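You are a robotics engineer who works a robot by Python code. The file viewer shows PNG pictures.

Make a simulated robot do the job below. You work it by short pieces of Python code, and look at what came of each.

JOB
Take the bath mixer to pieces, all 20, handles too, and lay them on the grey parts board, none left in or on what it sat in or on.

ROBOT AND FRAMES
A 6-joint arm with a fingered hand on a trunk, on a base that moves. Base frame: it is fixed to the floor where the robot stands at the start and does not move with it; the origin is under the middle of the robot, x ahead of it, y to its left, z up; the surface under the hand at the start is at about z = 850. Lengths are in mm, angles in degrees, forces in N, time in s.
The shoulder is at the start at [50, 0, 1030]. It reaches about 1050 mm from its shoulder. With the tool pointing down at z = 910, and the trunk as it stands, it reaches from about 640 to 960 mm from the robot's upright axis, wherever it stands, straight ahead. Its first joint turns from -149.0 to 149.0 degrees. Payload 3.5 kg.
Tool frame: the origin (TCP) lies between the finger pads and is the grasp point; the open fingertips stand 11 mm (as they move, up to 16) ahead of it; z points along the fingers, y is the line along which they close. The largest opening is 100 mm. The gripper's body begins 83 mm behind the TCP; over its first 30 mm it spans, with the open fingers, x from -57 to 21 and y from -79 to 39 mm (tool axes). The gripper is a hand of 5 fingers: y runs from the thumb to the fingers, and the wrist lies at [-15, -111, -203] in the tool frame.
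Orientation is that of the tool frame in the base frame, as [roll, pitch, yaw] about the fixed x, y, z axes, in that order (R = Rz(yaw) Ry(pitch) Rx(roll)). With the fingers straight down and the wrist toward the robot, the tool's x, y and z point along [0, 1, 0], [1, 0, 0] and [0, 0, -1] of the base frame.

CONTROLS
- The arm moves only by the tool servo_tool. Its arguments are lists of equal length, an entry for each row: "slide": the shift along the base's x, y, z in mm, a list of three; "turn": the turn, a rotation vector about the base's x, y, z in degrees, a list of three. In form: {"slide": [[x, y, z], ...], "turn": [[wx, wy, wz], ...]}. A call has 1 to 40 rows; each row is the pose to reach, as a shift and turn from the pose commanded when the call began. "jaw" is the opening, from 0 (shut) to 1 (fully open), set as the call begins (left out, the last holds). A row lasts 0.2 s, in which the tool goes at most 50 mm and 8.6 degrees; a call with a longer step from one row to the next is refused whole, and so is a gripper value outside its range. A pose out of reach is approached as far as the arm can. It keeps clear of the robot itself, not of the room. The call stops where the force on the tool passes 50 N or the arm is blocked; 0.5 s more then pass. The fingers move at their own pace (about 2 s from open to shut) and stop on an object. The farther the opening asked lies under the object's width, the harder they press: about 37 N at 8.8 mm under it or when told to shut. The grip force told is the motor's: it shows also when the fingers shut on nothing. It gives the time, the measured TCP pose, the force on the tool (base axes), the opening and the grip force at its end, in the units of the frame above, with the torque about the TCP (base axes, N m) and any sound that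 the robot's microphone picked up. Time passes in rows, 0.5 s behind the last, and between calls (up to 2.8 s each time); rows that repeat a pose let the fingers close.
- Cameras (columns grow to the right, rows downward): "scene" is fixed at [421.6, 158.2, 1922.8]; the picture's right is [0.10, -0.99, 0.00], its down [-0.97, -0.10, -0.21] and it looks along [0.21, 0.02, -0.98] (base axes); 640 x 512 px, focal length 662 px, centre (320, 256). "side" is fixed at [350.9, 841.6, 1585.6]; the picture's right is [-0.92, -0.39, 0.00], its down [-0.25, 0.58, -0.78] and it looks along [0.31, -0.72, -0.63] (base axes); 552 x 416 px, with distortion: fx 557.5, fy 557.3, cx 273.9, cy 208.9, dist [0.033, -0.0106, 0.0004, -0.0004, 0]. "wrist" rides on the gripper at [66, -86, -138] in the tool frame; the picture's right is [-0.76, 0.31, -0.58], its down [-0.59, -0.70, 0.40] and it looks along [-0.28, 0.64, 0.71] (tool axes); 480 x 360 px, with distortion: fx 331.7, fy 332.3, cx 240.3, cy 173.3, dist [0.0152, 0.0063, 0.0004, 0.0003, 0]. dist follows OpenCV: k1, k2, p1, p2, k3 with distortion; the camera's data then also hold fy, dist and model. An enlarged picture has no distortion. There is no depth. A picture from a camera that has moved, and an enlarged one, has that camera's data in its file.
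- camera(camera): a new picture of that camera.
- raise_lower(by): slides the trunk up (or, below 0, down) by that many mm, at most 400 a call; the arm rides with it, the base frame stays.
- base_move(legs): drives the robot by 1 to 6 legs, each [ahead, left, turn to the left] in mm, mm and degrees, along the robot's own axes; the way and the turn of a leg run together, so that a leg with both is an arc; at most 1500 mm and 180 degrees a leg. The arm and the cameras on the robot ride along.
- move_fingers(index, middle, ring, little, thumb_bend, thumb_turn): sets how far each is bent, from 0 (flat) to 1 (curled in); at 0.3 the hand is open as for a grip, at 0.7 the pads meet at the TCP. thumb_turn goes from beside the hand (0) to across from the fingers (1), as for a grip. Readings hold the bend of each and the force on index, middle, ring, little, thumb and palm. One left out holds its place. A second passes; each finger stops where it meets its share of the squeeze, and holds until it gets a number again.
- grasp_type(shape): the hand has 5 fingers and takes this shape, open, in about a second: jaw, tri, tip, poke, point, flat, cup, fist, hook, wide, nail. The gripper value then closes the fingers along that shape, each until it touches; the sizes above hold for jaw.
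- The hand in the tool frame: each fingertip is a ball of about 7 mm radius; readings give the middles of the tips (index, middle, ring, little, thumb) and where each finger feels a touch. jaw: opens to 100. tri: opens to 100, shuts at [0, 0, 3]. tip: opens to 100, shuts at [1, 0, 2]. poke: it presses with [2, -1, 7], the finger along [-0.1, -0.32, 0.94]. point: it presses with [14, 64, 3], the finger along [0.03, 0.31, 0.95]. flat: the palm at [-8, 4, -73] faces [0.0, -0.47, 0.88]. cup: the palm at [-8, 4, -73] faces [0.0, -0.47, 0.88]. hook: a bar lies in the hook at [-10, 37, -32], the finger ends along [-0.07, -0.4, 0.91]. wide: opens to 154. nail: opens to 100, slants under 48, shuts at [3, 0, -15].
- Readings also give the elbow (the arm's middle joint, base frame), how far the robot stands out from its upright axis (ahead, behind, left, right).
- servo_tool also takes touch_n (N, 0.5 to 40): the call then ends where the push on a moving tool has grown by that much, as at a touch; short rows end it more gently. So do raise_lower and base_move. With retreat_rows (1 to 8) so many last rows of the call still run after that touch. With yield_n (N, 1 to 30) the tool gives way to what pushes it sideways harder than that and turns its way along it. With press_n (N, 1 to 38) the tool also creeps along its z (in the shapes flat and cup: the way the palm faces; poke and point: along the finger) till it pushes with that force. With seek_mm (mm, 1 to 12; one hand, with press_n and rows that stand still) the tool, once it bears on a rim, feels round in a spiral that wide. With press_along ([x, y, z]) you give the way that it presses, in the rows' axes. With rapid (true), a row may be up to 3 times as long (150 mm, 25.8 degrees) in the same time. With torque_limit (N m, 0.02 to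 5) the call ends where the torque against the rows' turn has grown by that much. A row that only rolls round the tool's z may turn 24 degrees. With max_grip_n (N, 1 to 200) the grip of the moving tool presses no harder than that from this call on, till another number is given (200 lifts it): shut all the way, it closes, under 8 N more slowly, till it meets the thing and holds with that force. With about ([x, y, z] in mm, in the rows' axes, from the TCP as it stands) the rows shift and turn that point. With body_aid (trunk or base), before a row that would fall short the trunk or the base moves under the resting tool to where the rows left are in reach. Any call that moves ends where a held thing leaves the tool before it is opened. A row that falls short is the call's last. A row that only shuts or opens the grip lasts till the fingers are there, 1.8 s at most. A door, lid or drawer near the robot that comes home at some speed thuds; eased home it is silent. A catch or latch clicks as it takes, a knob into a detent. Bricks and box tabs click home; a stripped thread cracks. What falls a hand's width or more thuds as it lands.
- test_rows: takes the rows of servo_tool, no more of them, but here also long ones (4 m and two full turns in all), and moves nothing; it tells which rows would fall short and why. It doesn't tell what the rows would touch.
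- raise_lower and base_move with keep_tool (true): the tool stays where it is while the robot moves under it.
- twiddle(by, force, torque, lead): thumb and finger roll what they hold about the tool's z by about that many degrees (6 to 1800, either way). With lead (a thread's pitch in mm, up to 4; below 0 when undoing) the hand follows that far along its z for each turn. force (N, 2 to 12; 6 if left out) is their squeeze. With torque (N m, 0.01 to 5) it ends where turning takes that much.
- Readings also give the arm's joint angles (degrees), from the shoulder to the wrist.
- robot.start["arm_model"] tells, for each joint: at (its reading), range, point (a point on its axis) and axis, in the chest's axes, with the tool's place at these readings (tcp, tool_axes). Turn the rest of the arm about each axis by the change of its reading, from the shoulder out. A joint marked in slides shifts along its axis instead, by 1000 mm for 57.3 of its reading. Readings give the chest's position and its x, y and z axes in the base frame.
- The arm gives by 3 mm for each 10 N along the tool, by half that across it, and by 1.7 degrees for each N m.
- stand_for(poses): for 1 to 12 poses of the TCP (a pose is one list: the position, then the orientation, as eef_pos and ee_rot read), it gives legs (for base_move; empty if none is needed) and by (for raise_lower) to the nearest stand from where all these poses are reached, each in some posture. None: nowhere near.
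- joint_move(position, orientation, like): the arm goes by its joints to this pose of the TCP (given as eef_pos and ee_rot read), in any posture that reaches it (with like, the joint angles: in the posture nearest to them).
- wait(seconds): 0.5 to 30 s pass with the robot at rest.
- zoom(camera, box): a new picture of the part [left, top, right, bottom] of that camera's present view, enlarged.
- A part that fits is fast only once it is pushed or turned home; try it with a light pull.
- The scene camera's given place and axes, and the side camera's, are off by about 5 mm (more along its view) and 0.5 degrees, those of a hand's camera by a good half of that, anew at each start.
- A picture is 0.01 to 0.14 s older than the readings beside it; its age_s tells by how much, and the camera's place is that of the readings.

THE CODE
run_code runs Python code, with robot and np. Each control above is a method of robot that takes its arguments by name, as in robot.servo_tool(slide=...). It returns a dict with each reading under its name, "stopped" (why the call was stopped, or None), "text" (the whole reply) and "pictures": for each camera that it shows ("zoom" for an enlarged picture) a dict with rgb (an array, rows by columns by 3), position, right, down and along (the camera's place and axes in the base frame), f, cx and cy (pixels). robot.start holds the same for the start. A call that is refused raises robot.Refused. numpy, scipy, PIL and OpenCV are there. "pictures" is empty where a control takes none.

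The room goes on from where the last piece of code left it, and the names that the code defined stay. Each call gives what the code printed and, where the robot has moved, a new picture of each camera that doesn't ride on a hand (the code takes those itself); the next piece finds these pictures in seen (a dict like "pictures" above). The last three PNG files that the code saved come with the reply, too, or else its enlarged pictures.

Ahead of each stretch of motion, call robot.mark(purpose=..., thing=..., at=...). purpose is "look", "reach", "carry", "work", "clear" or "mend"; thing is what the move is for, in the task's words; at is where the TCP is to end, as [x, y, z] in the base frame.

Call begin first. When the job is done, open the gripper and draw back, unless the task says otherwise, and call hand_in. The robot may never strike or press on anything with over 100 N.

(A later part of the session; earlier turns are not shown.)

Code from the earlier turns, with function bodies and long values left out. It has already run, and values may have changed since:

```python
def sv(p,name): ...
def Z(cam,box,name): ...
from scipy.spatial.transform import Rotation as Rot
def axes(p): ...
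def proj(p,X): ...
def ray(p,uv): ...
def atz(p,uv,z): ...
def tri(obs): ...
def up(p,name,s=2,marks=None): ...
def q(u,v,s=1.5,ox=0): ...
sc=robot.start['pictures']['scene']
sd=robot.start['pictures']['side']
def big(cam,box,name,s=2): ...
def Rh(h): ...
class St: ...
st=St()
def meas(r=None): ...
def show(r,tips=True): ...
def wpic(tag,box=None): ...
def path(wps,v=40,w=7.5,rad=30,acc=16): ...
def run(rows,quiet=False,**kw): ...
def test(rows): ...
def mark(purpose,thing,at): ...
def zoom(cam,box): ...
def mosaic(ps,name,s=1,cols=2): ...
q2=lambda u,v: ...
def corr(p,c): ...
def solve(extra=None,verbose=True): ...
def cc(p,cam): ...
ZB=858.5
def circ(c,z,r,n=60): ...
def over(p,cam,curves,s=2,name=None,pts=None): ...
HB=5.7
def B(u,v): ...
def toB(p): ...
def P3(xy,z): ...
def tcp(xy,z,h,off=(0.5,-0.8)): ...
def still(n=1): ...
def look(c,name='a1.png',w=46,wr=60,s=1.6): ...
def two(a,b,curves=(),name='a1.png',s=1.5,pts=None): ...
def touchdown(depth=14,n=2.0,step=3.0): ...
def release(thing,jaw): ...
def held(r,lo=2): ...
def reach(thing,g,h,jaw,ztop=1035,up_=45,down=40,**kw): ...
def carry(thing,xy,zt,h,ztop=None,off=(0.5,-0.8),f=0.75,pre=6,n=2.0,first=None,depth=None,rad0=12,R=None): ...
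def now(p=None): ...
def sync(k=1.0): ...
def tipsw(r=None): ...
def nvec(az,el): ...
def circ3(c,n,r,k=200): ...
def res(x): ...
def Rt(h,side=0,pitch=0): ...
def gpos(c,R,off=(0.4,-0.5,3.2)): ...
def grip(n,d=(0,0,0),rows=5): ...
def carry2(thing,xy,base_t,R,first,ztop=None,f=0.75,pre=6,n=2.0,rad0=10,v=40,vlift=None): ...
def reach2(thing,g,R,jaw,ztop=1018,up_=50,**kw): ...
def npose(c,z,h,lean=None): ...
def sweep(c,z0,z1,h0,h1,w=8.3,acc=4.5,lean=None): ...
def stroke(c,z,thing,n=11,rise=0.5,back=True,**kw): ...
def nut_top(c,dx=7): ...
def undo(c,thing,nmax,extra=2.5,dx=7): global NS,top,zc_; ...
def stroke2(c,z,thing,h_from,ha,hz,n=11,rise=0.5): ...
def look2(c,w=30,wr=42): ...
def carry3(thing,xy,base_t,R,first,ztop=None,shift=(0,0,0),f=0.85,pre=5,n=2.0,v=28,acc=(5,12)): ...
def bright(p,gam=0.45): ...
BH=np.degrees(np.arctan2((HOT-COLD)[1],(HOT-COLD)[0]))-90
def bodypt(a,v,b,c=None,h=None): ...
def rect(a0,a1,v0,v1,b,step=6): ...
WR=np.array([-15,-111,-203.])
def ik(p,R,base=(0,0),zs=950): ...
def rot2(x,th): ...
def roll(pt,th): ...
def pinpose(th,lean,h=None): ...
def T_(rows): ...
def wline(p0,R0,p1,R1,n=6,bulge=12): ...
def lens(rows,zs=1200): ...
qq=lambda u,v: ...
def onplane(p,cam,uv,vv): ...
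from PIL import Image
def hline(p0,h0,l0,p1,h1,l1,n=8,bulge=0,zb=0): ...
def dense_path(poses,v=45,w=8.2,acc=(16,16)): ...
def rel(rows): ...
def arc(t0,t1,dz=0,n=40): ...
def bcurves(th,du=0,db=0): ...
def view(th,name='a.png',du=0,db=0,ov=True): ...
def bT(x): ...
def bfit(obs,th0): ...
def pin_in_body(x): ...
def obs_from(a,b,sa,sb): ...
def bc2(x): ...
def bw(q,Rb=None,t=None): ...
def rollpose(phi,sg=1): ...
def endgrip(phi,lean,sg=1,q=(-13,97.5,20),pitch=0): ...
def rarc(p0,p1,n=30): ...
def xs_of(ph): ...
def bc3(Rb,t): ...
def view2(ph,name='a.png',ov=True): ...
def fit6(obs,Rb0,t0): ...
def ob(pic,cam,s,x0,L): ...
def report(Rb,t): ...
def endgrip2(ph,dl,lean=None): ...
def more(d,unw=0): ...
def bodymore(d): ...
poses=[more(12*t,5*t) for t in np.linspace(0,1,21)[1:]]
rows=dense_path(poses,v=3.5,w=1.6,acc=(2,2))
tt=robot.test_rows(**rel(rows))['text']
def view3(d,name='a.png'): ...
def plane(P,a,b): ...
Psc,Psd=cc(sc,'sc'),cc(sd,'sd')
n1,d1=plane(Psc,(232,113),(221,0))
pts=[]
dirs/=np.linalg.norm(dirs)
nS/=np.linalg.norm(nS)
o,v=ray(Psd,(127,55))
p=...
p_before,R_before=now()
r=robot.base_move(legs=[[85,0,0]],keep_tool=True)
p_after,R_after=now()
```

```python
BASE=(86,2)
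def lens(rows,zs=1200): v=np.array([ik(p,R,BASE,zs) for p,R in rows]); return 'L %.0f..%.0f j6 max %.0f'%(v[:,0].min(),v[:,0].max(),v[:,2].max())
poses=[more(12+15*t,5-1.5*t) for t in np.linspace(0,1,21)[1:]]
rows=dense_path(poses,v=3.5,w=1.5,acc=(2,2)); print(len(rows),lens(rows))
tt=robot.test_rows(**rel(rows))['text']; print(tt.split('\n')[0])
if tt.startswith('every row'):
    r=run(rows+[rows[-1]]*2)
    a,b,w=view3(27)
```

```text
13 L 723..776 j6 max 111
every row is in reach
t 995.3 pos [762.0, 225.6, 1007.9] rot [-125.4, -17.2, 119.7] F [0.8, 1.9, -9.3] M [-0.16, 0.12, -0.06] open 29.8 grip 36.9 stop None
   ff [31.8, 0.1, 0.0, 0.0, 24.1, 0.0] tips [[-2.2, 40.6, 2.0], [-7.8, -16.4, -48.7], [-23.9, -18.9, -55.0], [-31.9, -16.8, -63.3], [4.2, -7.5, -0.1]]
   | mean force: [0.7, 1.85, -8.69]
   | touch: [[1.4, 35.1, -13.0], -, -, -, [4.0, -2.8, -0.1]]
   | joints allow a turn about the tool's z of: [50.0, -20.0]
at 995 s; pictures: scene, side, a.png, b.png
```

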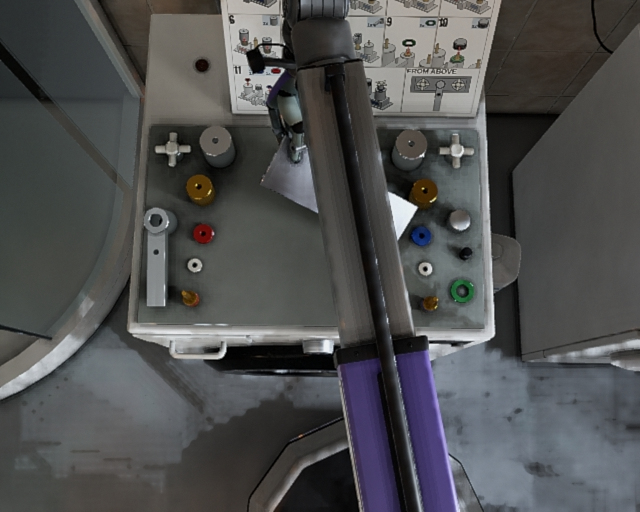

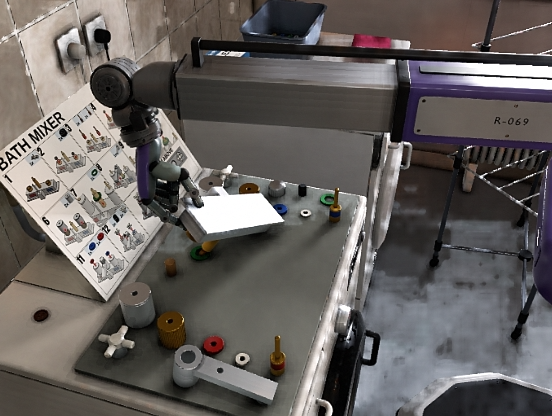

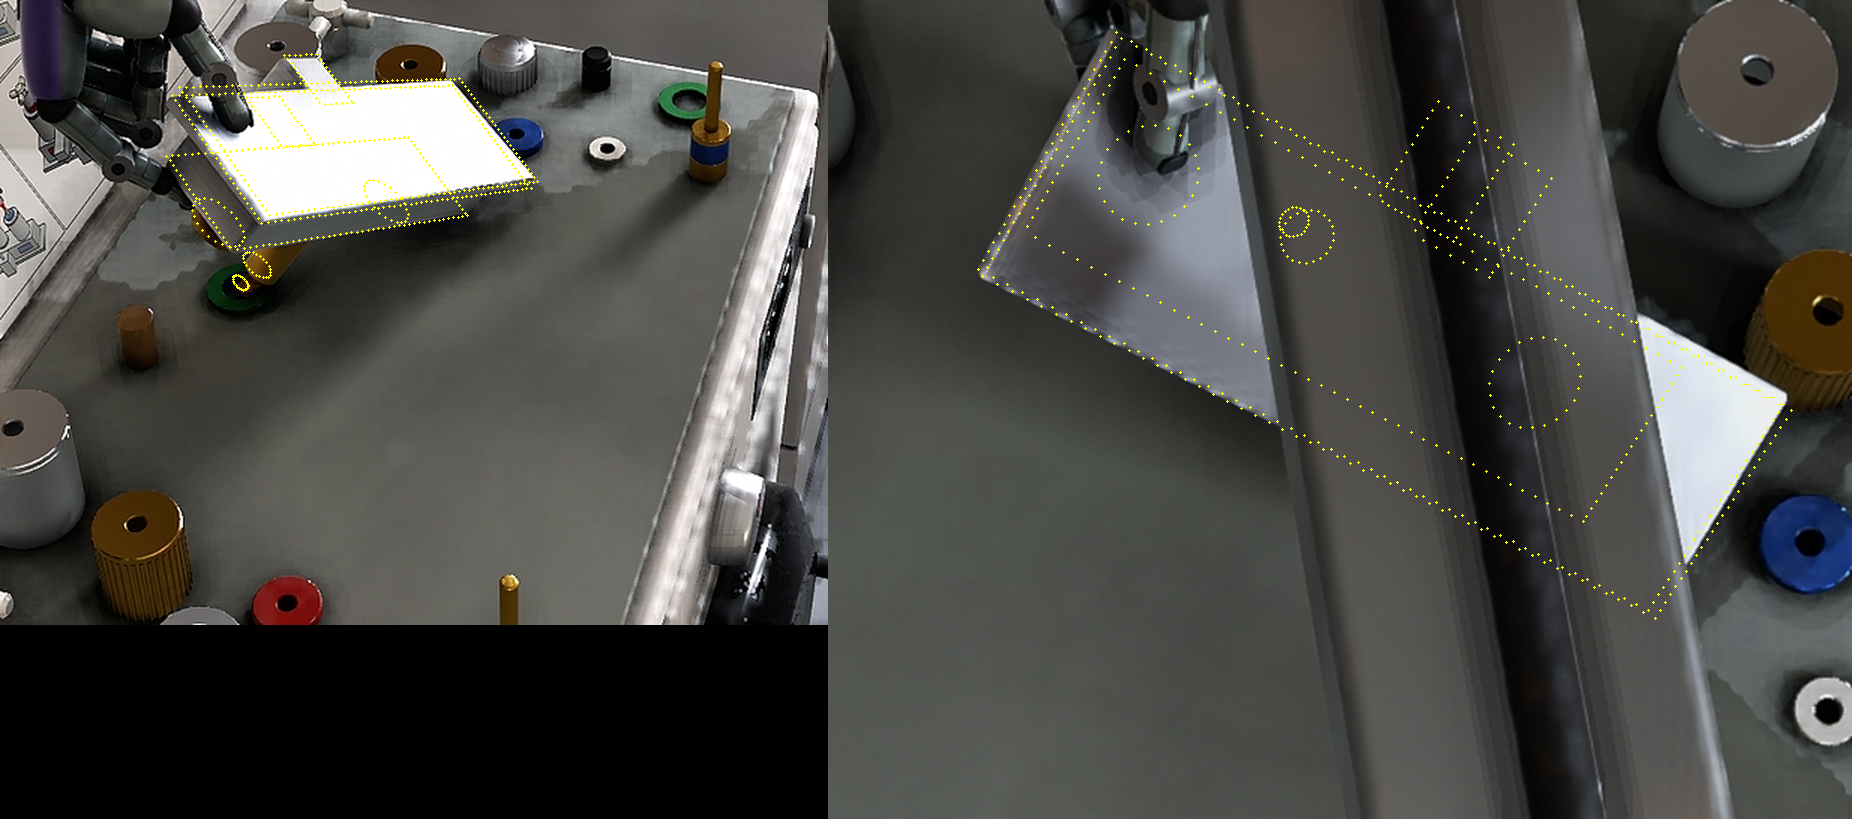

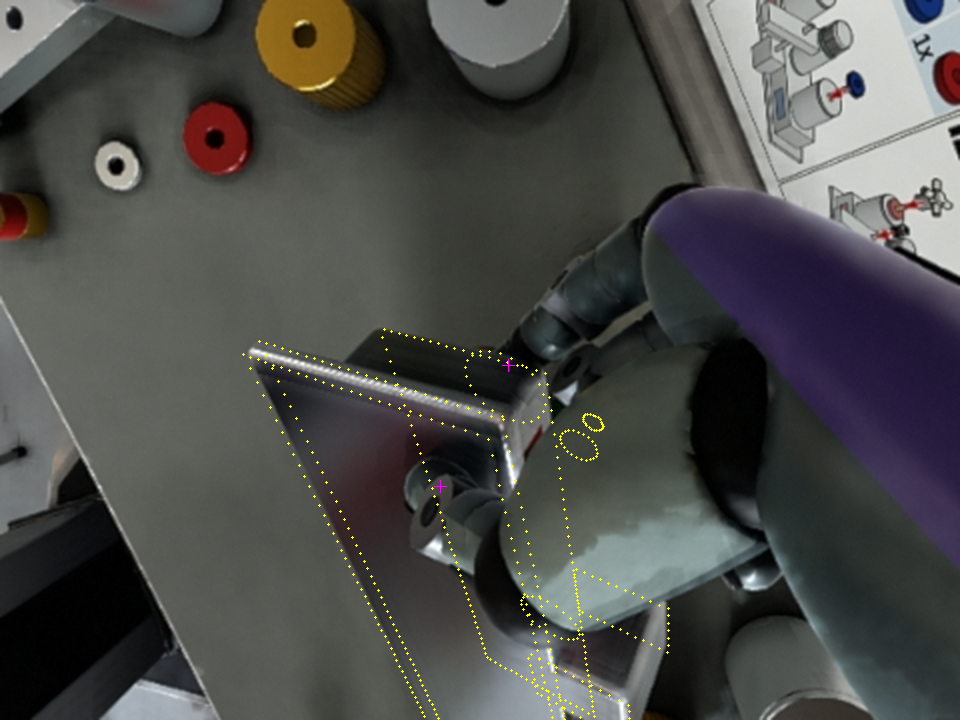

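```python
obs=ob(b,'sc',1.6,828,[((-39,-125,3),(1786,399)),((39,125,3),(982,272)),((-39,125,3),(1118,40))])+ob(a,'sd',1.5,0,[((39,125,2),(262,221)),((-39,-125,2),(459,82)),((39,-125,2),(534,179)),((-39,125,2),(174,99)),((29.5,-107,40),(466,215)),((29.5,107,40),(243,248))])+ob(w,'w',2,0,[((39,125,3),(252,351)),((-39,125,3),(508,421)),((29.5,107,40),(381,330))])
Rb3,t3=fit6(obs,*bodymore(27)); report(Rb3,t3)
z=zoom('side',[190,205,290,275]); over(z,'sd',[],2,'a.png')
th_=np.linspace(0,2*np.pi,72,endpoint=False)
def disc(c,r): return np.c_[c[0]+r*np.cos(th_),c[1]+r*np.sin(th_),np.full(72,c[2])]
FEAT=dict(S=disc((0,0,120),4.7),rod=disc((-50,0,112),3),rim=disc((0,-75,59),15.3),C=np.array([[29.5,-107,40.]]),C2=np.array([[-29.5,-107,40.]]))
def hts(n):  # n: down direction in body axes
    return {k:(v@n).max() for k,v in FEAT.items()}
def unit(v): return np.array(v,float)/np.linalg.norm(v)
from scipy.optimize import fsolve
def face(keys,n0):
    f=lambda x:[hts(unit([x[0],x[1],1]))[keys[0]]-hts(unit([x[0],x[1],1]))[k] for k in keys[1:]]
    x=fsolve(f,[n0[0]/n0[2],n0[1]/n0[2]]); return unit([x[0],x[1],1])
nA=face(['S','C','rim'],(0.13,-0.59,0.8)); nB=face(['S','rod','rim'],(-0.16,-0.67,1))
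n_now=Rb3.inv().apply([0,0,-1]); print('now',n_now,hts(n_now)); print(nA,np.degrees(np.arcsin(nA[2])),hts(nA)); print(nB,np.degrees(np.arcsin(nB[2])),hts(nB))
print('b heading',np.degrees(np.arctan2(*Rb3.apply([0,0,1])[1::-1]))-HB)
print('hand in body',Rb3.inv().apply(st.p-t3),(Rb3.inv()*st.R).as_matrix().round(2))
```

```text
[ 1.1  0.3  0.6  0.7  0.  -1.9  3.1 -1.2 -3.2 -0.2  0.5  0.7 -0.1 -1.8  1.   0.  -4.5  2.9  1.4 -0.3 -1.  -0.3 -0.5 -0.4]
tilt 51.0 up in body [-0.38  0.5  -0.78]
   S [178.  -12.8] 3.7
   C [  81.5 -109.8] 1.1
   platecorner [  50.3 -129.9] 14.9
   lowboss [123.8 -92.4] 13.5
   upboss [164.2  31. ] 88.8
   com [125.6 -43.5] 82.0
   rod [212.8 -39.6] 28.9
  tips in body [array([-12.7,  98.4,  45.8]), array([-18.9,  99.8,  -2.3])] world [(array([173.,  40.]), 116), (array([152.,  24.]), 156)]
now [ 0.38 -0.5   0.78] {'S': np.float64(96.26357152817576), 'rod': np.float64(70.02123789985548), 'rim': np.float64(93.11640326076643), 'C': np.float64(95.96410356727746), 'C2': np.float64(73.59905650650255)}
[ 0.22 -0.56  0.8 ] 52.900855818800274 {'S': np.float64(98.54581602457355), 'rod': np.float64(80.37532067853135), 'rim': np.float64(98.54581602463011), 'C': np.float64(98.5458160245536), 'C2': np.float64(85.84376731037528)}
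[-0.15 -0.57  0.81] 53.74426769168562 {'S': np.float64(99.54572166008128), 'rod': np.float64(99.54572166008128), 'rim': np.float64(99.5457216600813), 'C': np.float64(89.08997784983265), 'C2': np.float64(97.8885573224947)}
b heading 27.72523627525265
hand in body [-22.15  95.92   5.05] [[ 0.62  0.18  0.77]
 [ 0.76  0.12 -0.64]
 [-0.2   0.98 -0.06]]
at 995 s; pictures: a.png
```

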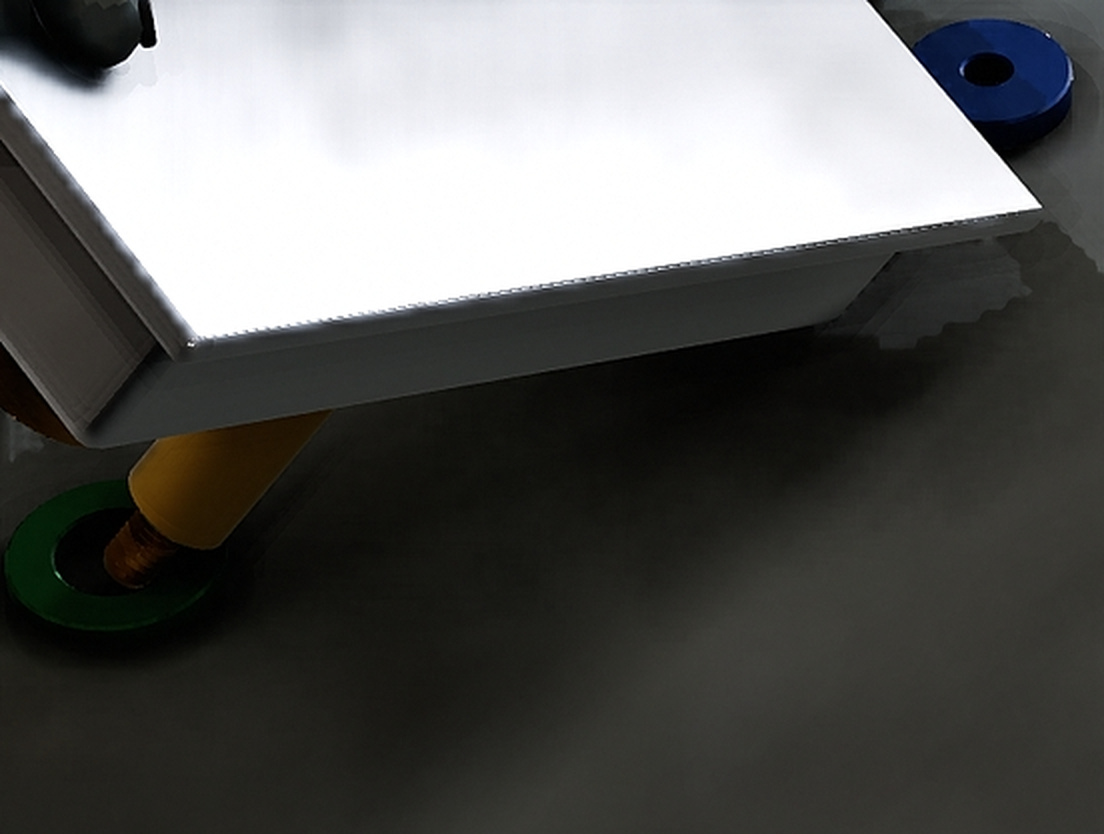

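```python
ALLF=np.vstack([FEAT['S'],FEAT['rod'],FEAT['rim'],FEAT['C'],FEAT['C2'],[[39,-125,6.]]])
def low(Rb,t): W=Rb.apply(ALLF)+t; return W[W[:,2].argmin()]
def roll_to(Rb,t,n1,step=1.0):
    out=[]; n0=Rb.inv().apply([0,0,-1]); ang=np.degrees(np.arccos(np.clip(n0@n1,-1,1))); k=max(1,int(np.ceil(ang/step)))
    for i in range(k):
        d=Rb.apply(n1); ax=np.cross(d,[0,0,-1]); a_=np.arctan2(np.linalg.norm(ax),-d[2])/(k-i)
        Q=Rot.from_rotvec(unit(ax)*a_); c=low(Rb,t); Rb,t=Q*Rb,c+Q.apply(t-c); t=t+[0,0,c[2]-low(Rb,t)[2]]; out.append((Rb,t))
    return out
def about(Rb,t,c,ax,ang,n=None):
    n=n or max(1,int(abs(ang))); return [(Rot.from_rotvec(unit(ax)*x,degrees=True)*Rb,c+Rot.from_rotvec(unit(ax)*x,degrees=True).apply(t-c)) for x in np.linspace(0,ang,n+1)[1:]]
def n_rod(tilt):
    f=lambda x:[hts(unit([x[0],x[1],1]))['S']-hts(unit([x[0],x[1],1]))['rod'],np.degrees(np.arcsin(unit([x[0],x[1],1])[2]))-tilt]
    x=fsolve(f,[-0.18,-0.3]); return unit([x[0],x[1],1])
Hp,HR=Rb3.inv().apply(st.p-t3),Rb3.inv()*st.R
def hand(Rb,t,db=0): return Rb.apply(Hp+[0,0,db])+t,Rb*HR
PB=np.array([-16,99,22.]); CB=np.array([29.5,-107,40.])
def seq(psi,tilt=78,lift=9):
    C=Rb3.apply(CB)+t3; P=Rb3.apply(PB)+t3
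    A_=about(Rb3,t3,C,P-C,-lift); Y=about(*A_[-1],C,[0,0,1],psi); Rb,t=Y[-1]; P=Rb.apply(PB)+t
    D=about(Rb,t,C,P-C,lift); r1=roll_to(*D[-1],nA); r2=roll_to(*r1[-1],nB); r3=roll_to(*r2[-1],n_rod(tilt))
    return A_,Y,D,r1,r2,r3
def desc(Rb,t,db=0):
    f=lambda q:(np.round(toB(Rb.apply(q)+t)).astype(int).tolist(),int(round((Rb.apply(q)+t)[2]-ZB)))
    p,R=hand(Rb,t,db); g=lambda q:(np.round(toB(p+R.apply(q))).astype(int).tolist(),int(round((p+R.apply(q))[2]-ZB)))
    return 'tilt %.0f S%s rod%s lowboss%s upboss%s P%s corner%s | knuckle%s little%s wrist%s ik%s'%(np.degrees(np.arcsin(-Rb.apply([0,0,1])[2])),f((0,0,120)),f((-50,0,112)),f((0,-75,59)),f((0,75,59)),f(PB),f((-39,-125,4)),g((5,70,-45)),g((-50,45,-60)),g(WR),np.round(ik(p,R,BASE,1200)[:3]))
for psi in (45,60,75):
    S_=seq(psi); print('psi',psi)
    for s,db in zip(S_,(0,0,0,0,10,24)): print('  ',desc(*s[-1],db))
```

```text
psi 45
   tilt 47 S([187, -23], 9) rod([216, -51], 39) lowboss([124, -96], 17) upboss([169, 28], 89) P([163, 32], 136) corner([100, -168], 52) | knuckle([226, 60], 127) little([242, 2], 144) wrist([252, -6], 358) ik[750.   1. 106.]
   tilt 47 S([94, 26], 9) rod([135, 27], 39) lowboss([102, -70], 17) upboss([46, 49], 89) P([38, 48], 136) corner([135, -138], 52) | knuckle([64, 112], 127) little([116, 83], 144) wrist([129, 84], 358) ik[651.   1. 109.]
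   tilt 51 S([81, 27], 4) rod([125, 33], 29) lowboss([99, -68], 14) upboss([40, 48], 89) P([38, 48], 136) corner([144, -131], 46) | knuckle([56, 114], 123) little([113, 90], 134) wrist([150, 101], 345) ik[676.   0. 114.]
   tilt 53 S([82, 27], 4) rod([129, 33], 21) lowboss([101, -68], 10) upboss([56, 48], 95) P([63, 48], 141) corner([150, -131], 34) | knuckle([78, 114], 125) little([135, 90], 126) wrist([209, 101], 327) ik[732.  -1. 123.]
   tilt 54 S([83, 27], 4) rod([133, 34], 3) lowboss([104, -67], 10) upboss([91, 55], 96) P([113, 58], 137) corner([160, -129], 20) | knuckle([118, 129], 104) little([173, 104], 86) wrist([312, 129], 248) ik[844.  -6. 138.]
   tilt 78 S([82, 28], 2) rod([133, 34], 1) lowboss([102, -52], 52) upboss([85, 95], 71) P([104, 117], 108) corner([156, -102], 93) | knuckle([110, 166], 33) little([165, 137], 32) wrist([294, 235], 174) ik[875. -11. 140.]
psi 60
   tilt 47 S([187, -23], 9) rod([216, -51], 39) lowboss([124, -96], 17) upboss([169, 28], 89) P([163, 32], 136) corner([100, -168], 52) | knuckle([226, 60], 127) little([242, 2], 144) wrist([252, -6], 358) ik[750.   1. 106.]
   tilt 47 S([59, 25], 9) rod([98, 36], 39) lowboss([91, -66], 17) upboss([6, 35], 89) P([-1, 31], 136) corner([141, -123], 52) | knuckle([7, 100], 127) little([65, 85], 144) wrist([77, 90], 358) ik[604.   2. 108.]
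   tilt 51 S([46, 22], 4) rod([86, 39], 29) lowboss([88, -64], 14) upboss([1, 32], 89) P([-1, 31], 136) corner([147, -114], 46) | knuckle([-1, 100], 123) little([60, 92], 134) wrist([93, 112], 345) ik[626.   0. 113.]
   tilt 53 S([46, 22], 4) rod([90, 40], 21) lowboss([89, -64], 10) upboss([16, 36], 95) P([23, 38], 141) corner([154, -112], 34) | knuckle([20, 106], 125) little([82, 97], 126) wrist([150, 126], 327) ik[685.  -1. 122.]
   tilt 54 S([47, 23], 4) rod([94, 42], 3) lowboss([92, -62], 10) upboss([48, 52], 96) P([68, 61], 137) corner([162, -108], 20) | knuckle([55, 130], 104) little([114, 120], 86) wrist([242, 180], 248) ik[796.  -7. 137.]
   tilt 78 S([47, 24], 2) rod([94, 42], 1) lowboss([87, -49], 52) upboss([31, 89], 71) P([44, 115], 108) corner([151, -83], 93) | knuckle([38, 164], 33) little([99, 151], 32) wrist([197, 278], 174) ik[809. -12. 136.]
psi 75
   tilt 47 S([187, -23], 9) rod([216, -51], 39) lowboss([124, -96], 17) upboss([169, 28], 89) P([163, 32], 136) corner([100, -168], 52) | knuckle([226, 60], 127) little([242, 2], 144) wrist([252, -6], 358) ik[750.   1. 106.]
   tilt 47 S([24, 14], 9) rod([59, 35], 39) lowboss([79, -65], 17) upboss([-29, 10], 89) P([-35, 5], 136) corner([142, -107], 52) | knuckle([-45, 74], 127) little([15, 74], 144) wrist([25, 82], 358) ik[553.   2. 107.]
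   tilt 51 S([13, 8], 4) rod([48, 35], 29) lowboss([76, -64], 14) upboss([-33, 6], 89) P([-35, 5], 136) corner([146, -97], 46) | knuckle([-52, 72], 123) little([8, 79], 134) wrist([35, 107], 345) ik[570.   0. 111.]
   tilt 53 S([13, 9], 4) rod([51, 37], 21) lowboss([77, -63], 10) upboss([-19, 14], 95) P([-13, 17], 141) corner([152, -94], 34) | knuckle([-33, 82], 125) little([28, 90], 126) wrist([87, 136], 327) ik[630.  -1. 119.]
   tilt 54 S([14, 9], 4) rod([54, 40], 3) lowboss([80, -61], 10) upboss([7, 38], 96) P([25, 52], 137) corner([159, -87], 20) | knuckle([-6, 115], 104) little([53, 121], 86) wrist([162, 212], 248) ik[735.  -7. 133.]
   tilt 78 S([13, 10], 2) rod([54, 40], 1) lowboss([71, -50], 52) upboss([-18, 70], 71) P([-13, 98], 108) corner([142, -66], 93) | knuckle([-32, 144], 33) little([31, 146], 32) wrist([93, 295], 174) ik[731. -13. 131.]
at 995 s; pictures: none, as the robot has not moved
```

```python
TI,TT=np.array([-12.7,98.4,45.8]),np.array([-18.9,99.8,-2.3]); PB=(TI+TT)/2; LINE=unit(TI-TT)
pc0=st.R.inv().apply(Rb3.apply(PB)+t3-st.p); print('pinch centre in tool',pc0)
NEU=unit([1.5,48,2.7]); v_=HR.apply(NEU); ax_=np.cross(v_,LINE); ALN=unit(ax_)*np.arcsin(np.linalg.norm(ax_)); print('align',np.degrees(ALN))
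def hand2(Rb,t,dl=0,al=0,yc=None):
    Rr=Rot.from_rotvec(-LINE*dl,degrees=True)*Rot.from_rotvec(ALN*al)*HR
    pc=pc0.copy()
    if yc is not None: pc[1]=yc
    R=Rb*Rr; return Rb.apply(PB)+t-R.apply(pc),R
print(hand2(Rb3,t3)[0]-st.p,[(Rb3.inv()*hand2(Rb3,t3,dl,1)[1]).apply([0,0,-1]).round(2) for dl in (0,50)])
def desc2(Rb,t,p,R):
    f=lambda q:(np.round(toB(Rb.apply(q)+t)).astype(int).tolist(),int(round((Rb.apply(q)+t)[2]-ZB)))
    g=lambda q:(np.round(toB(p+R.apply(q))).astype(int).tolist(),int(round((p+R.apply(q))[2]-ZB)))
    return 'tilt %.0f S%s lb%s ub%s | knuckle%s little%s back%s wrist%s ik%s'%(np.degrees(np.arcsin(-Rb.apply([0,0,1])[2])),f((0,0,120)),f((0,-75,59)),f((0,75,59)),g((5,62,-45)),g((-50,50,-60)),g((-55,30,-100)),g(WR),np.round(ik(p,R,BASE,1200)[:3]))
for psi in (42,50):
    S_=seq(psi); print('psi',psi)
    for s,dl,al,yc in zip(S_,(0,5,10,22,55,55),(0,0,.3,.6,1,1),(None,None,None,None,None,-5)): print('  ',desc2(*s[-1],*hand2(*s[-1],dl,al,yc)))
```

```text
pinch centre in tool [ 2.93 17.82  1.79]
align [ 7.64 -6.57 -1.18]
[0. 0. 0.] [array([-0.76,  0.65,  0.06]), array([ 0.  ,  1.  , -0.03])]
psi 42
   tilt 47 S([187, -23], 9) lb([124, -96], 17) ub([169, 28], 89) | knuckle([222, 57], 133) little([245, 4], 140) back([266, -3], 179) wrist([252, -6], 358) ik[750.   1. 106.]
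   tilt 47 S([101, 25], 9) lb([104, -71], 17) ub([54, 51], 89) | knuckle([70, 110], 133) little([124, 89], 143) back([142, 100], 183) wrist([126, 92], 361) ik[651.   2. 107.]
   tilt 51 S([88, 27], 4) lb([101, -69], 14) ub([49, 50], 89) | knuckle([62, 112], 129) little([118, 100], 138) back([135, 116], 176) wrist([125, 117], 355) ik[658.   1. 109.]
   tilt 53 S([89, 27], 4) lb([103, -69], 10) ub([65, 49], 95) | knuckle([77, 112], 133) little([134, 109], 141) back([149, 127], 179) wrist([143, 129], 358) ik[679.   1. 109.]
   tilt 54 S([90, 27], 4) lb([107, -68], 10) ub([99, 55], 96) | knuckle([100, 117], 132) little([153, 138], 141) back([159, 159], 180) wrist([153, 150], 359) ik[696.   1. 102.]
   tilt 78 S([90, 28], 2) lb([105, -53], 52) ub([95, 95], 71) | knuckle([89, 170], 53) little([142, 193], 54) back([146, 231], 79) wrist([132, 304], 241) ik[756.  -8. 109.]
psi 50
   tilt 47 S([187, -23], 9) lb([124, -96], 17) ub([169, 28], 89) | knuckle([222, 57], 133) little([245, 4], 140) back([266, -3], 179) wrist([252, -6], 358) ik[750.   1. 106.]
   tilt 47 S([82, 27], 9) lb([98, -68], 17) ub([32, 45], 89) | knuckle([40, 106], 133) little([96, 93], 143) back([112, 107], 183) wrist([97, 97], 361) ik[625.   2. 106.]
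   tilt 51 S([69, 26], 4) lb([95, -66], 14) ub([27, 44], 89) | knuckle([31, 107], 129) little([88, 103], 138) back([103, 121], 176) wrist([93, 121], 355) ik[630.   1. 108.]
   tilt 53 S([70, 26], 4) lb([97, -66], 10) ub([43, 45], 95) | knuckle([46, 109], 133) little([103, 114], 141) back([116, 135], 179) wrist([109, 136], 358) ik[650.   1. 108.]
   tilt 54 S([71, 27], 4) lb([100, -65], 10) ub([76, 56], 96) | knuckle([68, 117], 132) little([118, 145], 141) back([121, 168], 180) wrist([116, 157], 359) ik[665.   2. 101.]
   tilt 78 S([70, 28], 2) lb([97, -51], 52) ub([67, 95], 71) | knuckle([50, 168], 53) little([99, 199], 54) back([98, 236], 79) wrist([74, 307], 241) ik[710.  -8. 105.]
at 995 s; pictures: none, as the robot has not moved
```

```python
PSI=53; SQ=seq(PSI,lift=11)
def stage(s,dl,al,yc=(None,None)):
    n=len(s); out=[]
    for i,(Rb,t) in enumerate(s):
        f=(i+1)/n; out.append(hand2(Rb,t,dl[0]+(dl[1]-dl[0])*f,al[0]+(al[1]-al[0])*f,None if yc[0] is None else yc[0]+(yc[1]-yc[0])*f))
    return out
def view4(Rb,t,name='a.png',ov=True):
    a=zoom('side',[160,170,360,370]); b=zoom('scene',[190,130,430,322]); c=bc3(Rb,t) if ov else []
    i1=over(a,'sd',c,1.7); i2=over(b,'sc',c,1.6)
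    M=Image.new('RGB',(i1.width+i2.width,max(i1.height,i2.height))); M.paste(i1,(0,0)); M.paste(i2,(i1.width,0)); M.save(name)
    w=wpic('full'); over(w,'w',c,2,'b.png',pts=tipsw()); return a,b,w
rows=dense_path(stage(SQ[0],(0,0),(0,0)),v=5,w=2.5,acc=(2.5,2.5)); print(len(rows),lens(rows))
mark('work','mixer body',hand2(*SQ[1][-1],5,0)[0])
r=run(rows)
z=zoom('side',[190,205,290,275]); over(z,'sd',bc3(*SQ[0][-1]),2,'c.png')
```

```text
7 L 744..774 j6 max 111
t 997.0 pos [760.5, 227.6, 1006.7] rot [-130.9, -10.7, 114.4] F [1.4, 1.6, -13.4] M [-0.15, 0.24, 0.01] open 30.3 grip 37.6 stop None
   ff [32.6, 0.0, 0.0, 0.0, 21.4, 0.1] tips [[-2.2, 40.6, 2.0], [-7.8, -16.4, -48.7], [-23.9, -18.9, -55.0], [-31.9, -16.8, -63.3], [5.7, -7.4, -0.8]]
   | touch: [[1.4, 36.4, -12.7], -, -, -, [4.7, -3.1, -1.5]]
   | joints allow a turn about the tool's z of: [60.0, -40.0]
at 997 s; pictures: scene, side, c.png
```

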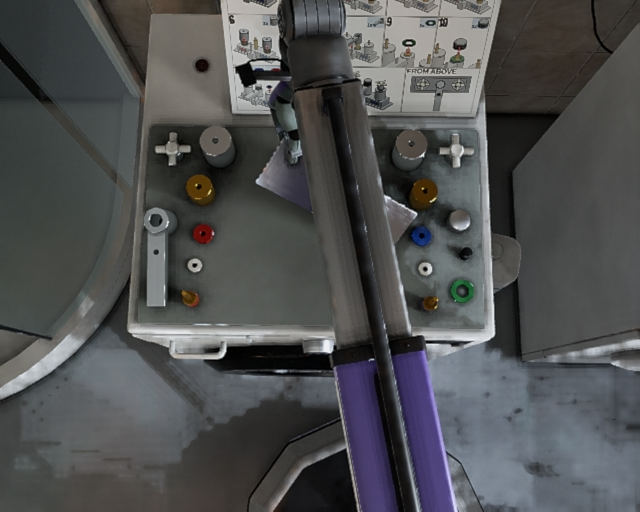

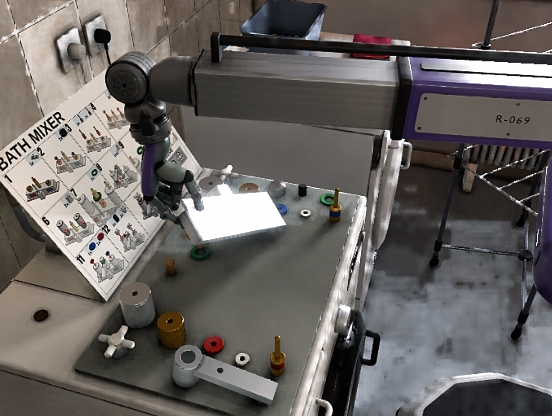

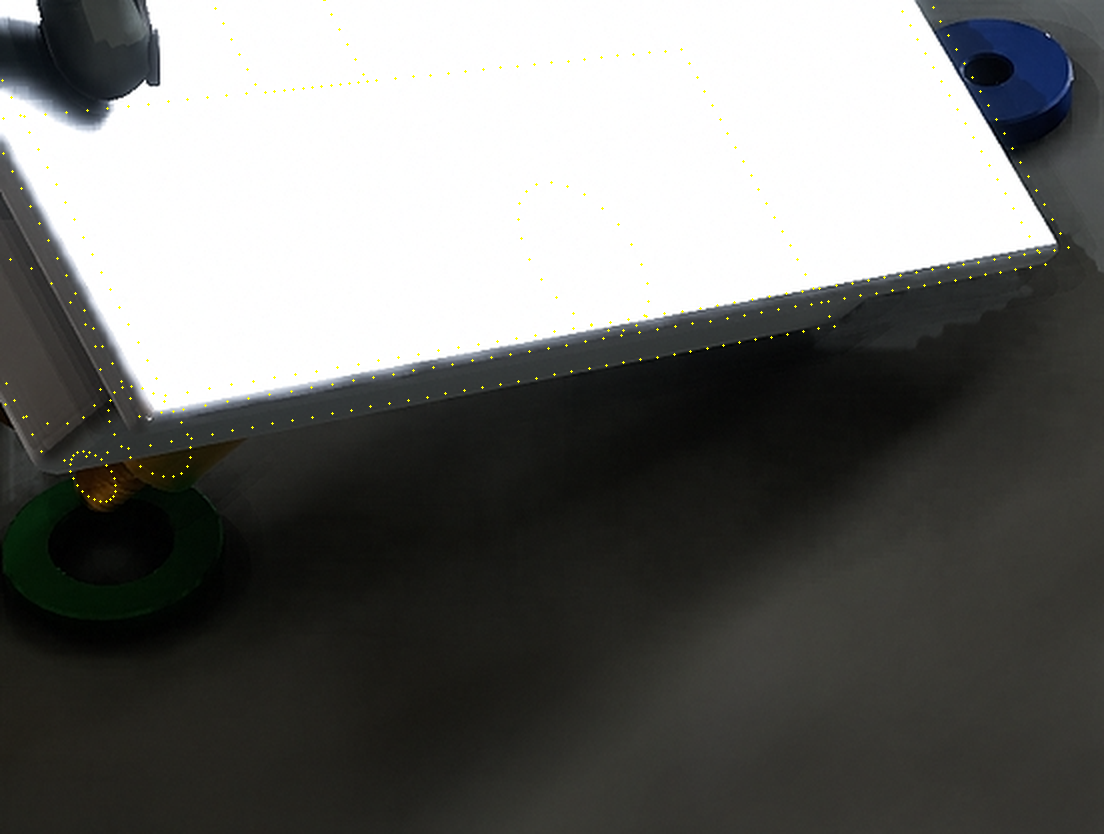

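```python
SQ=seq(PSI,lift=14)
poses=stage(SQ[0][11:],(0,0),(0,0))+stage(SQ[1],(0,5),(0,0))+stage(SQ[2],(5,10),(0,.3))
rows=dense_path(poses,v=9,w=3.2,acc=(3,3)); print(len(rows),lens(rows))
tt=robot.test_rows(**rel(rows))['text']; print(tt.split('\n')[0])
if tt.startswith('every row'):
    r=run(rows)
    a,b,w=view4(*SQ[2][-1])
```

```text
26 L 604..742 j6 max 107
would fall short: row 19, 20, 21, 22, 23, 24, 25, 26 (row 19: the arm would meet the robot's body; short by 6.0 mm and 2.0 degrees; no clear posture reaches the last pose from here; it does with the base 141.0 mm ahead and -141.0 to the left; it does with the tool turned by [24.0, -13.0, 13.0] degrees about the base axes; with body_aid the robot looks for a place from which the rows are in reach)
at 997 s; pictures: scene, side
```

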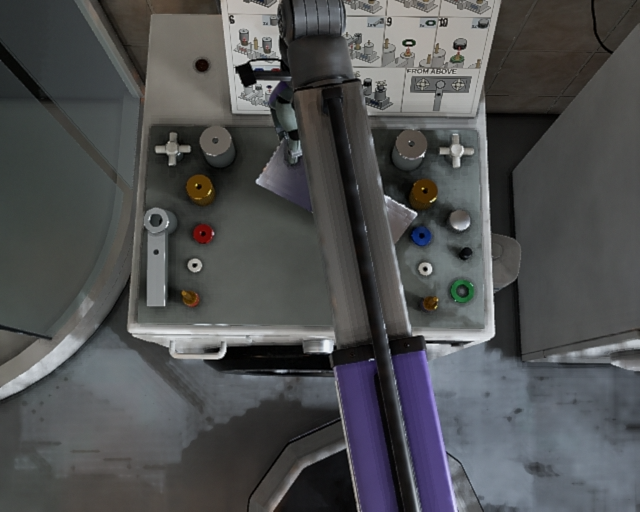

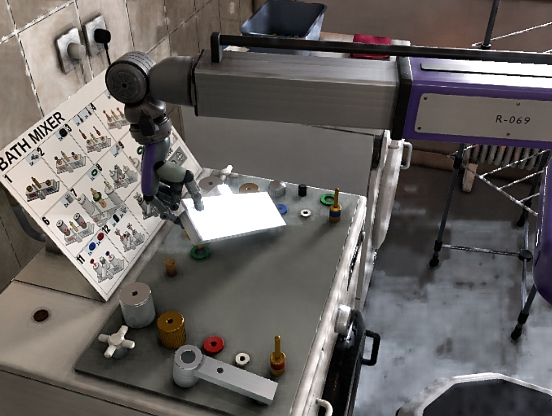

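```python
def fvec(p,R,base=None,zs=1200):
    base=BASE if base is None else base
    w_=p+R.apply(WR); d=w_[:2]-np.array(base); az=np.arctan2(d[1],d[0]); sh=np.r_[np.array(base)+50*np.array([np.cos(az),np.sin(az)]),zs]
    return R.inv().apply(unit(sh-w_))
CAMD=unit(np.array([66,-86,-138])-np.array(WR))
def camang(p,R,base=None): return np.degrees(np.arccos(fvec(p,R,base)@CAMD))
for i in (0,10,15,16,17,18,19,25): print(i+1,fvec(*rows[i]).round(2),round(camang(*rows[i]),1),np.round(ik(*rows[i],BASE,1200)[2]))
print('spout',camang(np.array([630.2,432.3,898.2]),Rt(BH+90,-17.8),(0,0)))
SQ=seq(PSI,lift=14)
for psi in (0,15,30,45,55,65):
    Rb,t=SQ[0][-1] if psi==0 else seq(psi,lift=14)[1][-1]
    print('yaw',psi,[(dl,int(camang(*hand2(Rb,t,dl,.5))),int(ik(*hand2(Rb,t,dl,.5),BASE,1200)[2])) for dl in (0,20,40,55,70,85)])
for psi in (45,55,65):
    S_=seq(psi,lift=14)
    for nm,s in zip(('D','nA','nB','top'),S_[2:]):
        print(psi,nm,[(dl,int(camang(*hand2(*s[-1],dl,1,None if nm!='top' else -5))),int(ik(*hand2(*s[-1],dl,1),BASE,1200)[2])) for dl in (40,55,70,80,90)])
```

```text
1 [ 0.16 -0.62  0.77] 63.8 104.0
11 [ 0.48 -0.52  0.7 ] 47.8 104.0
16 [ 0.67 -0.42  0.62] 38.4 104.0
17 [ 0.7  -0.39  0.6 ] 36.7 104.0
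18 [ 0.73 -0.37  0.57] 35.1 104.0
19 [ 0.76 -0.34  0.55] 33.6 103.0
20 [ 0.79 -0.31  0.52] 32.2 103.0
26 [ 0.87 -0.14  0.48] 23.8 107.0
spout 74.42004155843844
yaw 0 [(0, 69, 102), (20, 61, 101), (40, 55, 97), (55, 53, 93), (70, 54, 87), (85, 57, 80)]
yaw 15 [(0, 59, 103), (20, 53, 99), (40, 51, 92), (55, 53, 86), (70, 57, 79), (85, 63, 70)]
yaw 30 [(0, 49, 103), (20, 46, 96), (40, 49, 87), (55, 54, 79), (70, 62, 69), (85, 71, 58)]
yaw 45 [(0, 39, 103), (20, 41, 94), (40, 48, 82), (55, 58, 71), (70, 69, 59), (85, 83, 45)]
yaw 55 [(0, 34, 103), (20, 39, 92), (40, 50, 78), (55, 62, 66), (70, 76, 52), (85, 92, 36)]
yaw 65 [(0, 30, 102), (20, 39, 90), (40, 53, 75), (55, 67, 61), (70, 84, 46), (85, 103, 28)]
45 D [(40, 43, 85), (55, 54, 74), (70, 68, 61), (80, 78, 51), (90, 90, 40)]
45 nA [(40, 34, 94), (55, 45, 83), (70, 59, 71), (80, 69, 62), (90, 81, 53)]
45 nB [(40, 17, 111), (55, 29, 101), (70, 43, 91), (80, 53, 84), (90, 63, 76)]
45 top [(40, 13, 118), (55, 21, 108), (70, 33, 98), (80, 42, 91), (90, 51, 83)]
55 D [(40, 46, 82), (55, 59, 70), (70, 74, 56), (80, 86, 46), (90, 99, 35)]
55 nA [(40, 37, 92), (55, 50, 80), (70, 65, 68), (80, 76, 59), (90, 88, 50)]
55 nB [(40, 21, 109), (55, 34, 99), (70, 49, 89), (80, 59, 82), (90, 69, 76)]
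55 top [(40, 16, 113), (55, 26, 103), (70, 39, 93), (80, 49, 86), (90, 59, 78)]
65 D [(40, 50, 79), (55, 65, 66), (70, 83, 52), (80, 96, 42), (90, 110, 34)]
65 nA [(40, 41, 89), (55, 56, 78), (70, 72, 66), (80, 84, 58), (90, 97, 50)]
65 nB [(40, 27, 107), (55, 41, 97), (70, 55, 87), (80, 66, 81), (90, 76, 75)]
65 top [(40, 21, 108), (55, 33, 98), (70, 46, 88), (80, 56, 80), (90, 67, 73)]
at 997 s; pictures: none, as the robot has not moved
```

```python
PSI=49; SQ=seq(PSI,lift=14)
def full():
    return [stage(SQ[0][11:],(0,0),(0,0)),stage(SQ[1],(0,30),(0,.3)),stage(SQ[2],(30,42),(.3,.5)),stage(SQ[3],(42,53),(.5,.7)),stage(SQ[4],(53,78),(.7,1)),stage(SQ[5],(78,78),(1,1),(pc0[1],-5))]
FS=full()
for s,ps in zip(SQ,FS): print(desc2(*s[-1],*ps[-1]),'cam',int(min(camang(*q) for q in ps)))
allp=sum(FS,[]); T_(allp[::4][:39]+[allp[-1]]); print(len(allp))
rows=dense_path(sum(FS[:3],[]),v=9,w=3.4,acc=(3,3)); print(len(rows),lens(rows))
tt=robot.test_rows(**rel(rows))['text']; print(tt.split('\n')[0])
t2_=robot.test_rows(**rel(allp[::4][:39]+[allp[-1]]))['text']
if tt.startswith('every row') and t2_.startswith('every row'):
    mark('work','mixer body',rows[-1][0])
    r=run(rows)
    a,b,w=view4(*SQ[2][-1])
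```

```text
tilt 44 S([191, -28], 12) lb([124, -98], 19) ub([171, 26], 90) | knuckle([223, 53], 136) little([243, -1], 146) back([261, -7], 186) wrist([237, -3], 364) ik[736.   2. 103.] cam 64
tilt 44 S([92, 26], 12) lb([100, -70], 19) ub([38, 47], 90) | knuckle([29, 109], 131) little([79, 111], 160) back([76, 129], 201) wrist([2, 122], 364) ik[547.   2.  89.] cam 41
tilt 51 S([72, 27], 4) lb([96, -66], 14) ub([29, 45], 89) | knuckle([9, 105], 126) little([57, 125], 153) back([50, 145], 192) wrist([-17, 132], 358) ik[534.   2.  86.] cam 41
tilt 53 S([72, 27], 4) lb([98, -66], 10) ub([45, 46], 95) | knuckle([25, 104], 132) little([70, 130], 158) back([62, 149], 197) wrist([5, 125], 366) ik[551.   3.  86.] cam 42
tilt 54 S([73, 27], 4) lb([101, -65], 10) ub([79, 56], 96) | knuckle([56, 106], 134) little([93, 145], 156) back([83, 160], 197) wrist([54, 116], 369) ik[592.   3.  85.] cam 44
tilt 78 S([73, 28], 2) lb([98, -51], 52) ub([70, 95], 71) | knuckle([38, 159], 58) little([73, 205], 64) back([59, 236], 93) wrist([12, 274], 262) ik[638.  -7.  89.] cam 43
every row is in reach
127
31 L 534..742 j6 max 104
every row is in reach
t 1003.3 pos [634.7, 226.7, 1012.1] rot [-123.8, 10.1, -158.7] F [0.8, 0.6, -13.4] M [-0.24, -0.08, -0.24] open 30.8 grip 36.9 stop None
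   ff [32.6, 0.0, 0.0, 0.1, 22.1, 0.0] tips [[-2.2, 40.6, 2.0], [-7.8, -16.4, -48.7], [-23.9, -18.9, -55.0], [-31.9, -16.8, -63.3], [7.1, -6.2, 0.1]]
   | touch: [[-1.1, 36.6, -5.5], -, -, -, [6.5, -1.7, 0.3]]
   | joints allow a turn about the tool's z of: [30.0, 0.0]
at 1003 s; pictures: scene, side, a.png, b.png
```

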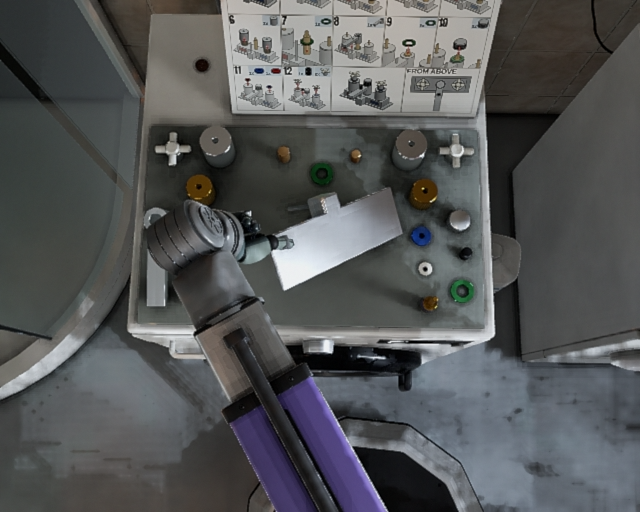

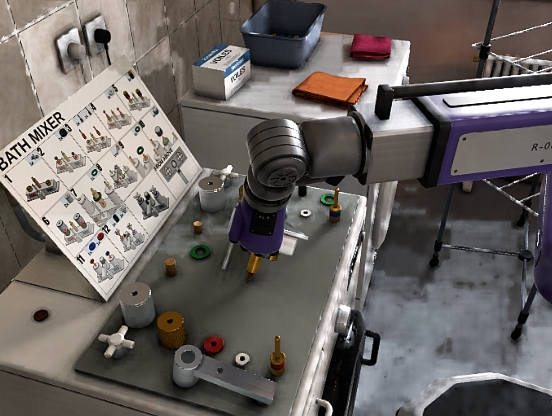

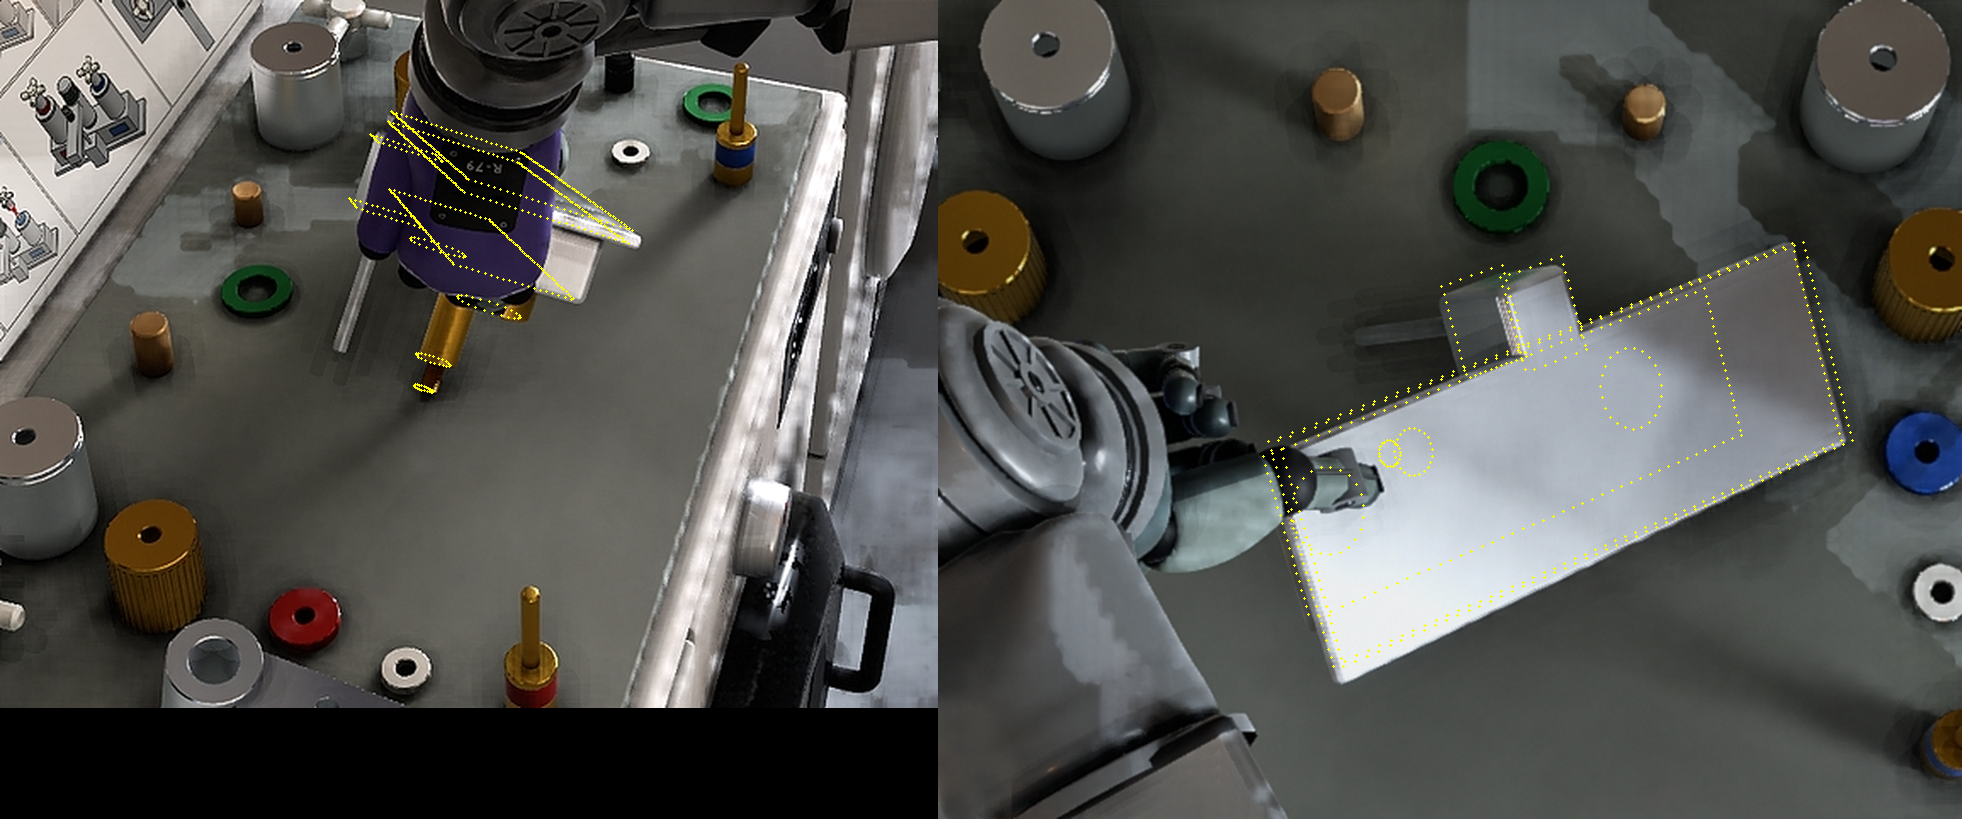

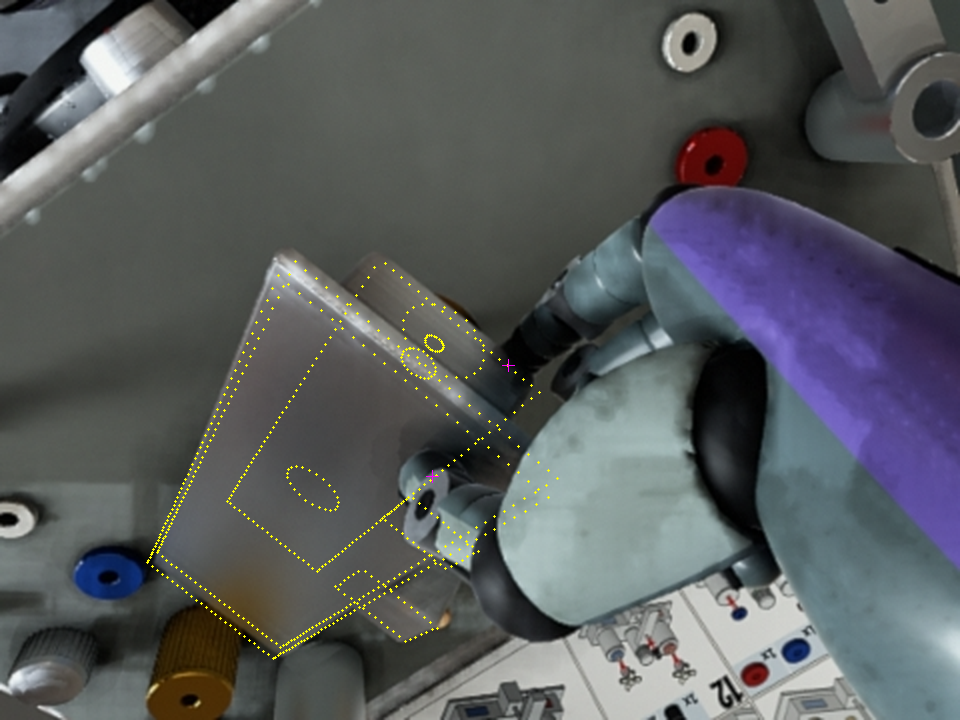

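```python
obs=ob(b,'sc',1.6,938,[((-39,-125,3),(1790,244)),((39,-125,2),(1844,441)),((39,125,2),(1340,682)),((-50,0,112),(1358,337)),((-64,-14.5,6),(1561,267))])+ob(a,'sd',1.7,0,[((39,-125,3),(640,240)),((29.5,-107,40),(581,302)),((-50,0,112),(340,349)),((0,0,120),(428,389))])+ob(w,'w',2,0,[((39,125,3),(283,255)),((39,-125,2),(156,553)),((-39,-125,2),(274,651)),((29.5,107,40),(379,255))])
Rb4,t4=fit6(obs,*SQ[2][-1]); report(Rb4,t4); print('plan'); report(*SQ[2][-1])
n_now=Rb4.inv().apply([0,0,-1]); print(n_now,hts(n_now))
```

```text
[  0.5   3.2  -1.1   3.3  -1.3  -2.    0.5  -0.8  -1.2  -0.6 -58.  -38.7 -43.8 -38.8  -0.5  -0.1  -0.1   1.2  -1.3   0.5  -2.3  -0.7   0.1  -1.   -0.6  -2.5]
tilt 50.1 up in body [-0.38  0.51 -0.77]
   S [68.2 29.8] 5.8
   C [  77.8 -106.6] 1.0
   platecorner [  72.4 -143.6] 14.2
   lowboss [ 92.5 -63.4] 14.1
   upboss [26.  46.9] 91.0
   com [ 56.7 -31.1] 83.1
   rod [111.2  38. ] 31.1
  tips in body [array([-20.7,  96.3,  48.3]), array([-19.9,  99.1,   0.7])] world [(array([33., 61.]), 118), (array([24., 33.]), 156)]
plan
tilt 51.0 up in body [-0.38  0.5  -0.78]
   S [71.6 26.6] 3.7
   C [  81.5 -109.8] 1.1
   platecorner [  76.2 -146.6] 14.9
   lowboss [ 96.1 -66.4] 13.5
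   upboss [29.4 44.9] 88.8
   com [ 60.4 -33. ] 82.0
   rod [114.6  35.4] 28.9
  tips in body [array([-18.9, 100.2,  46.8]), array([-17.7, 102.4,  -0.9])] world [(array([33., 61.]), 118), (array([24., 33.]), 156)]
[ 0.38 -0.51  0.77] {'S': np.float64(95.12478920505879), 'rod': np.float64(68.66297739214082), 'rim': np.float64(93.53926706300194), 'C': np.float64(96.9057402132221), 'C2': np.float64(74.2120837253147)}
at 1003 s; pictures: none, as the robot has not moved
```

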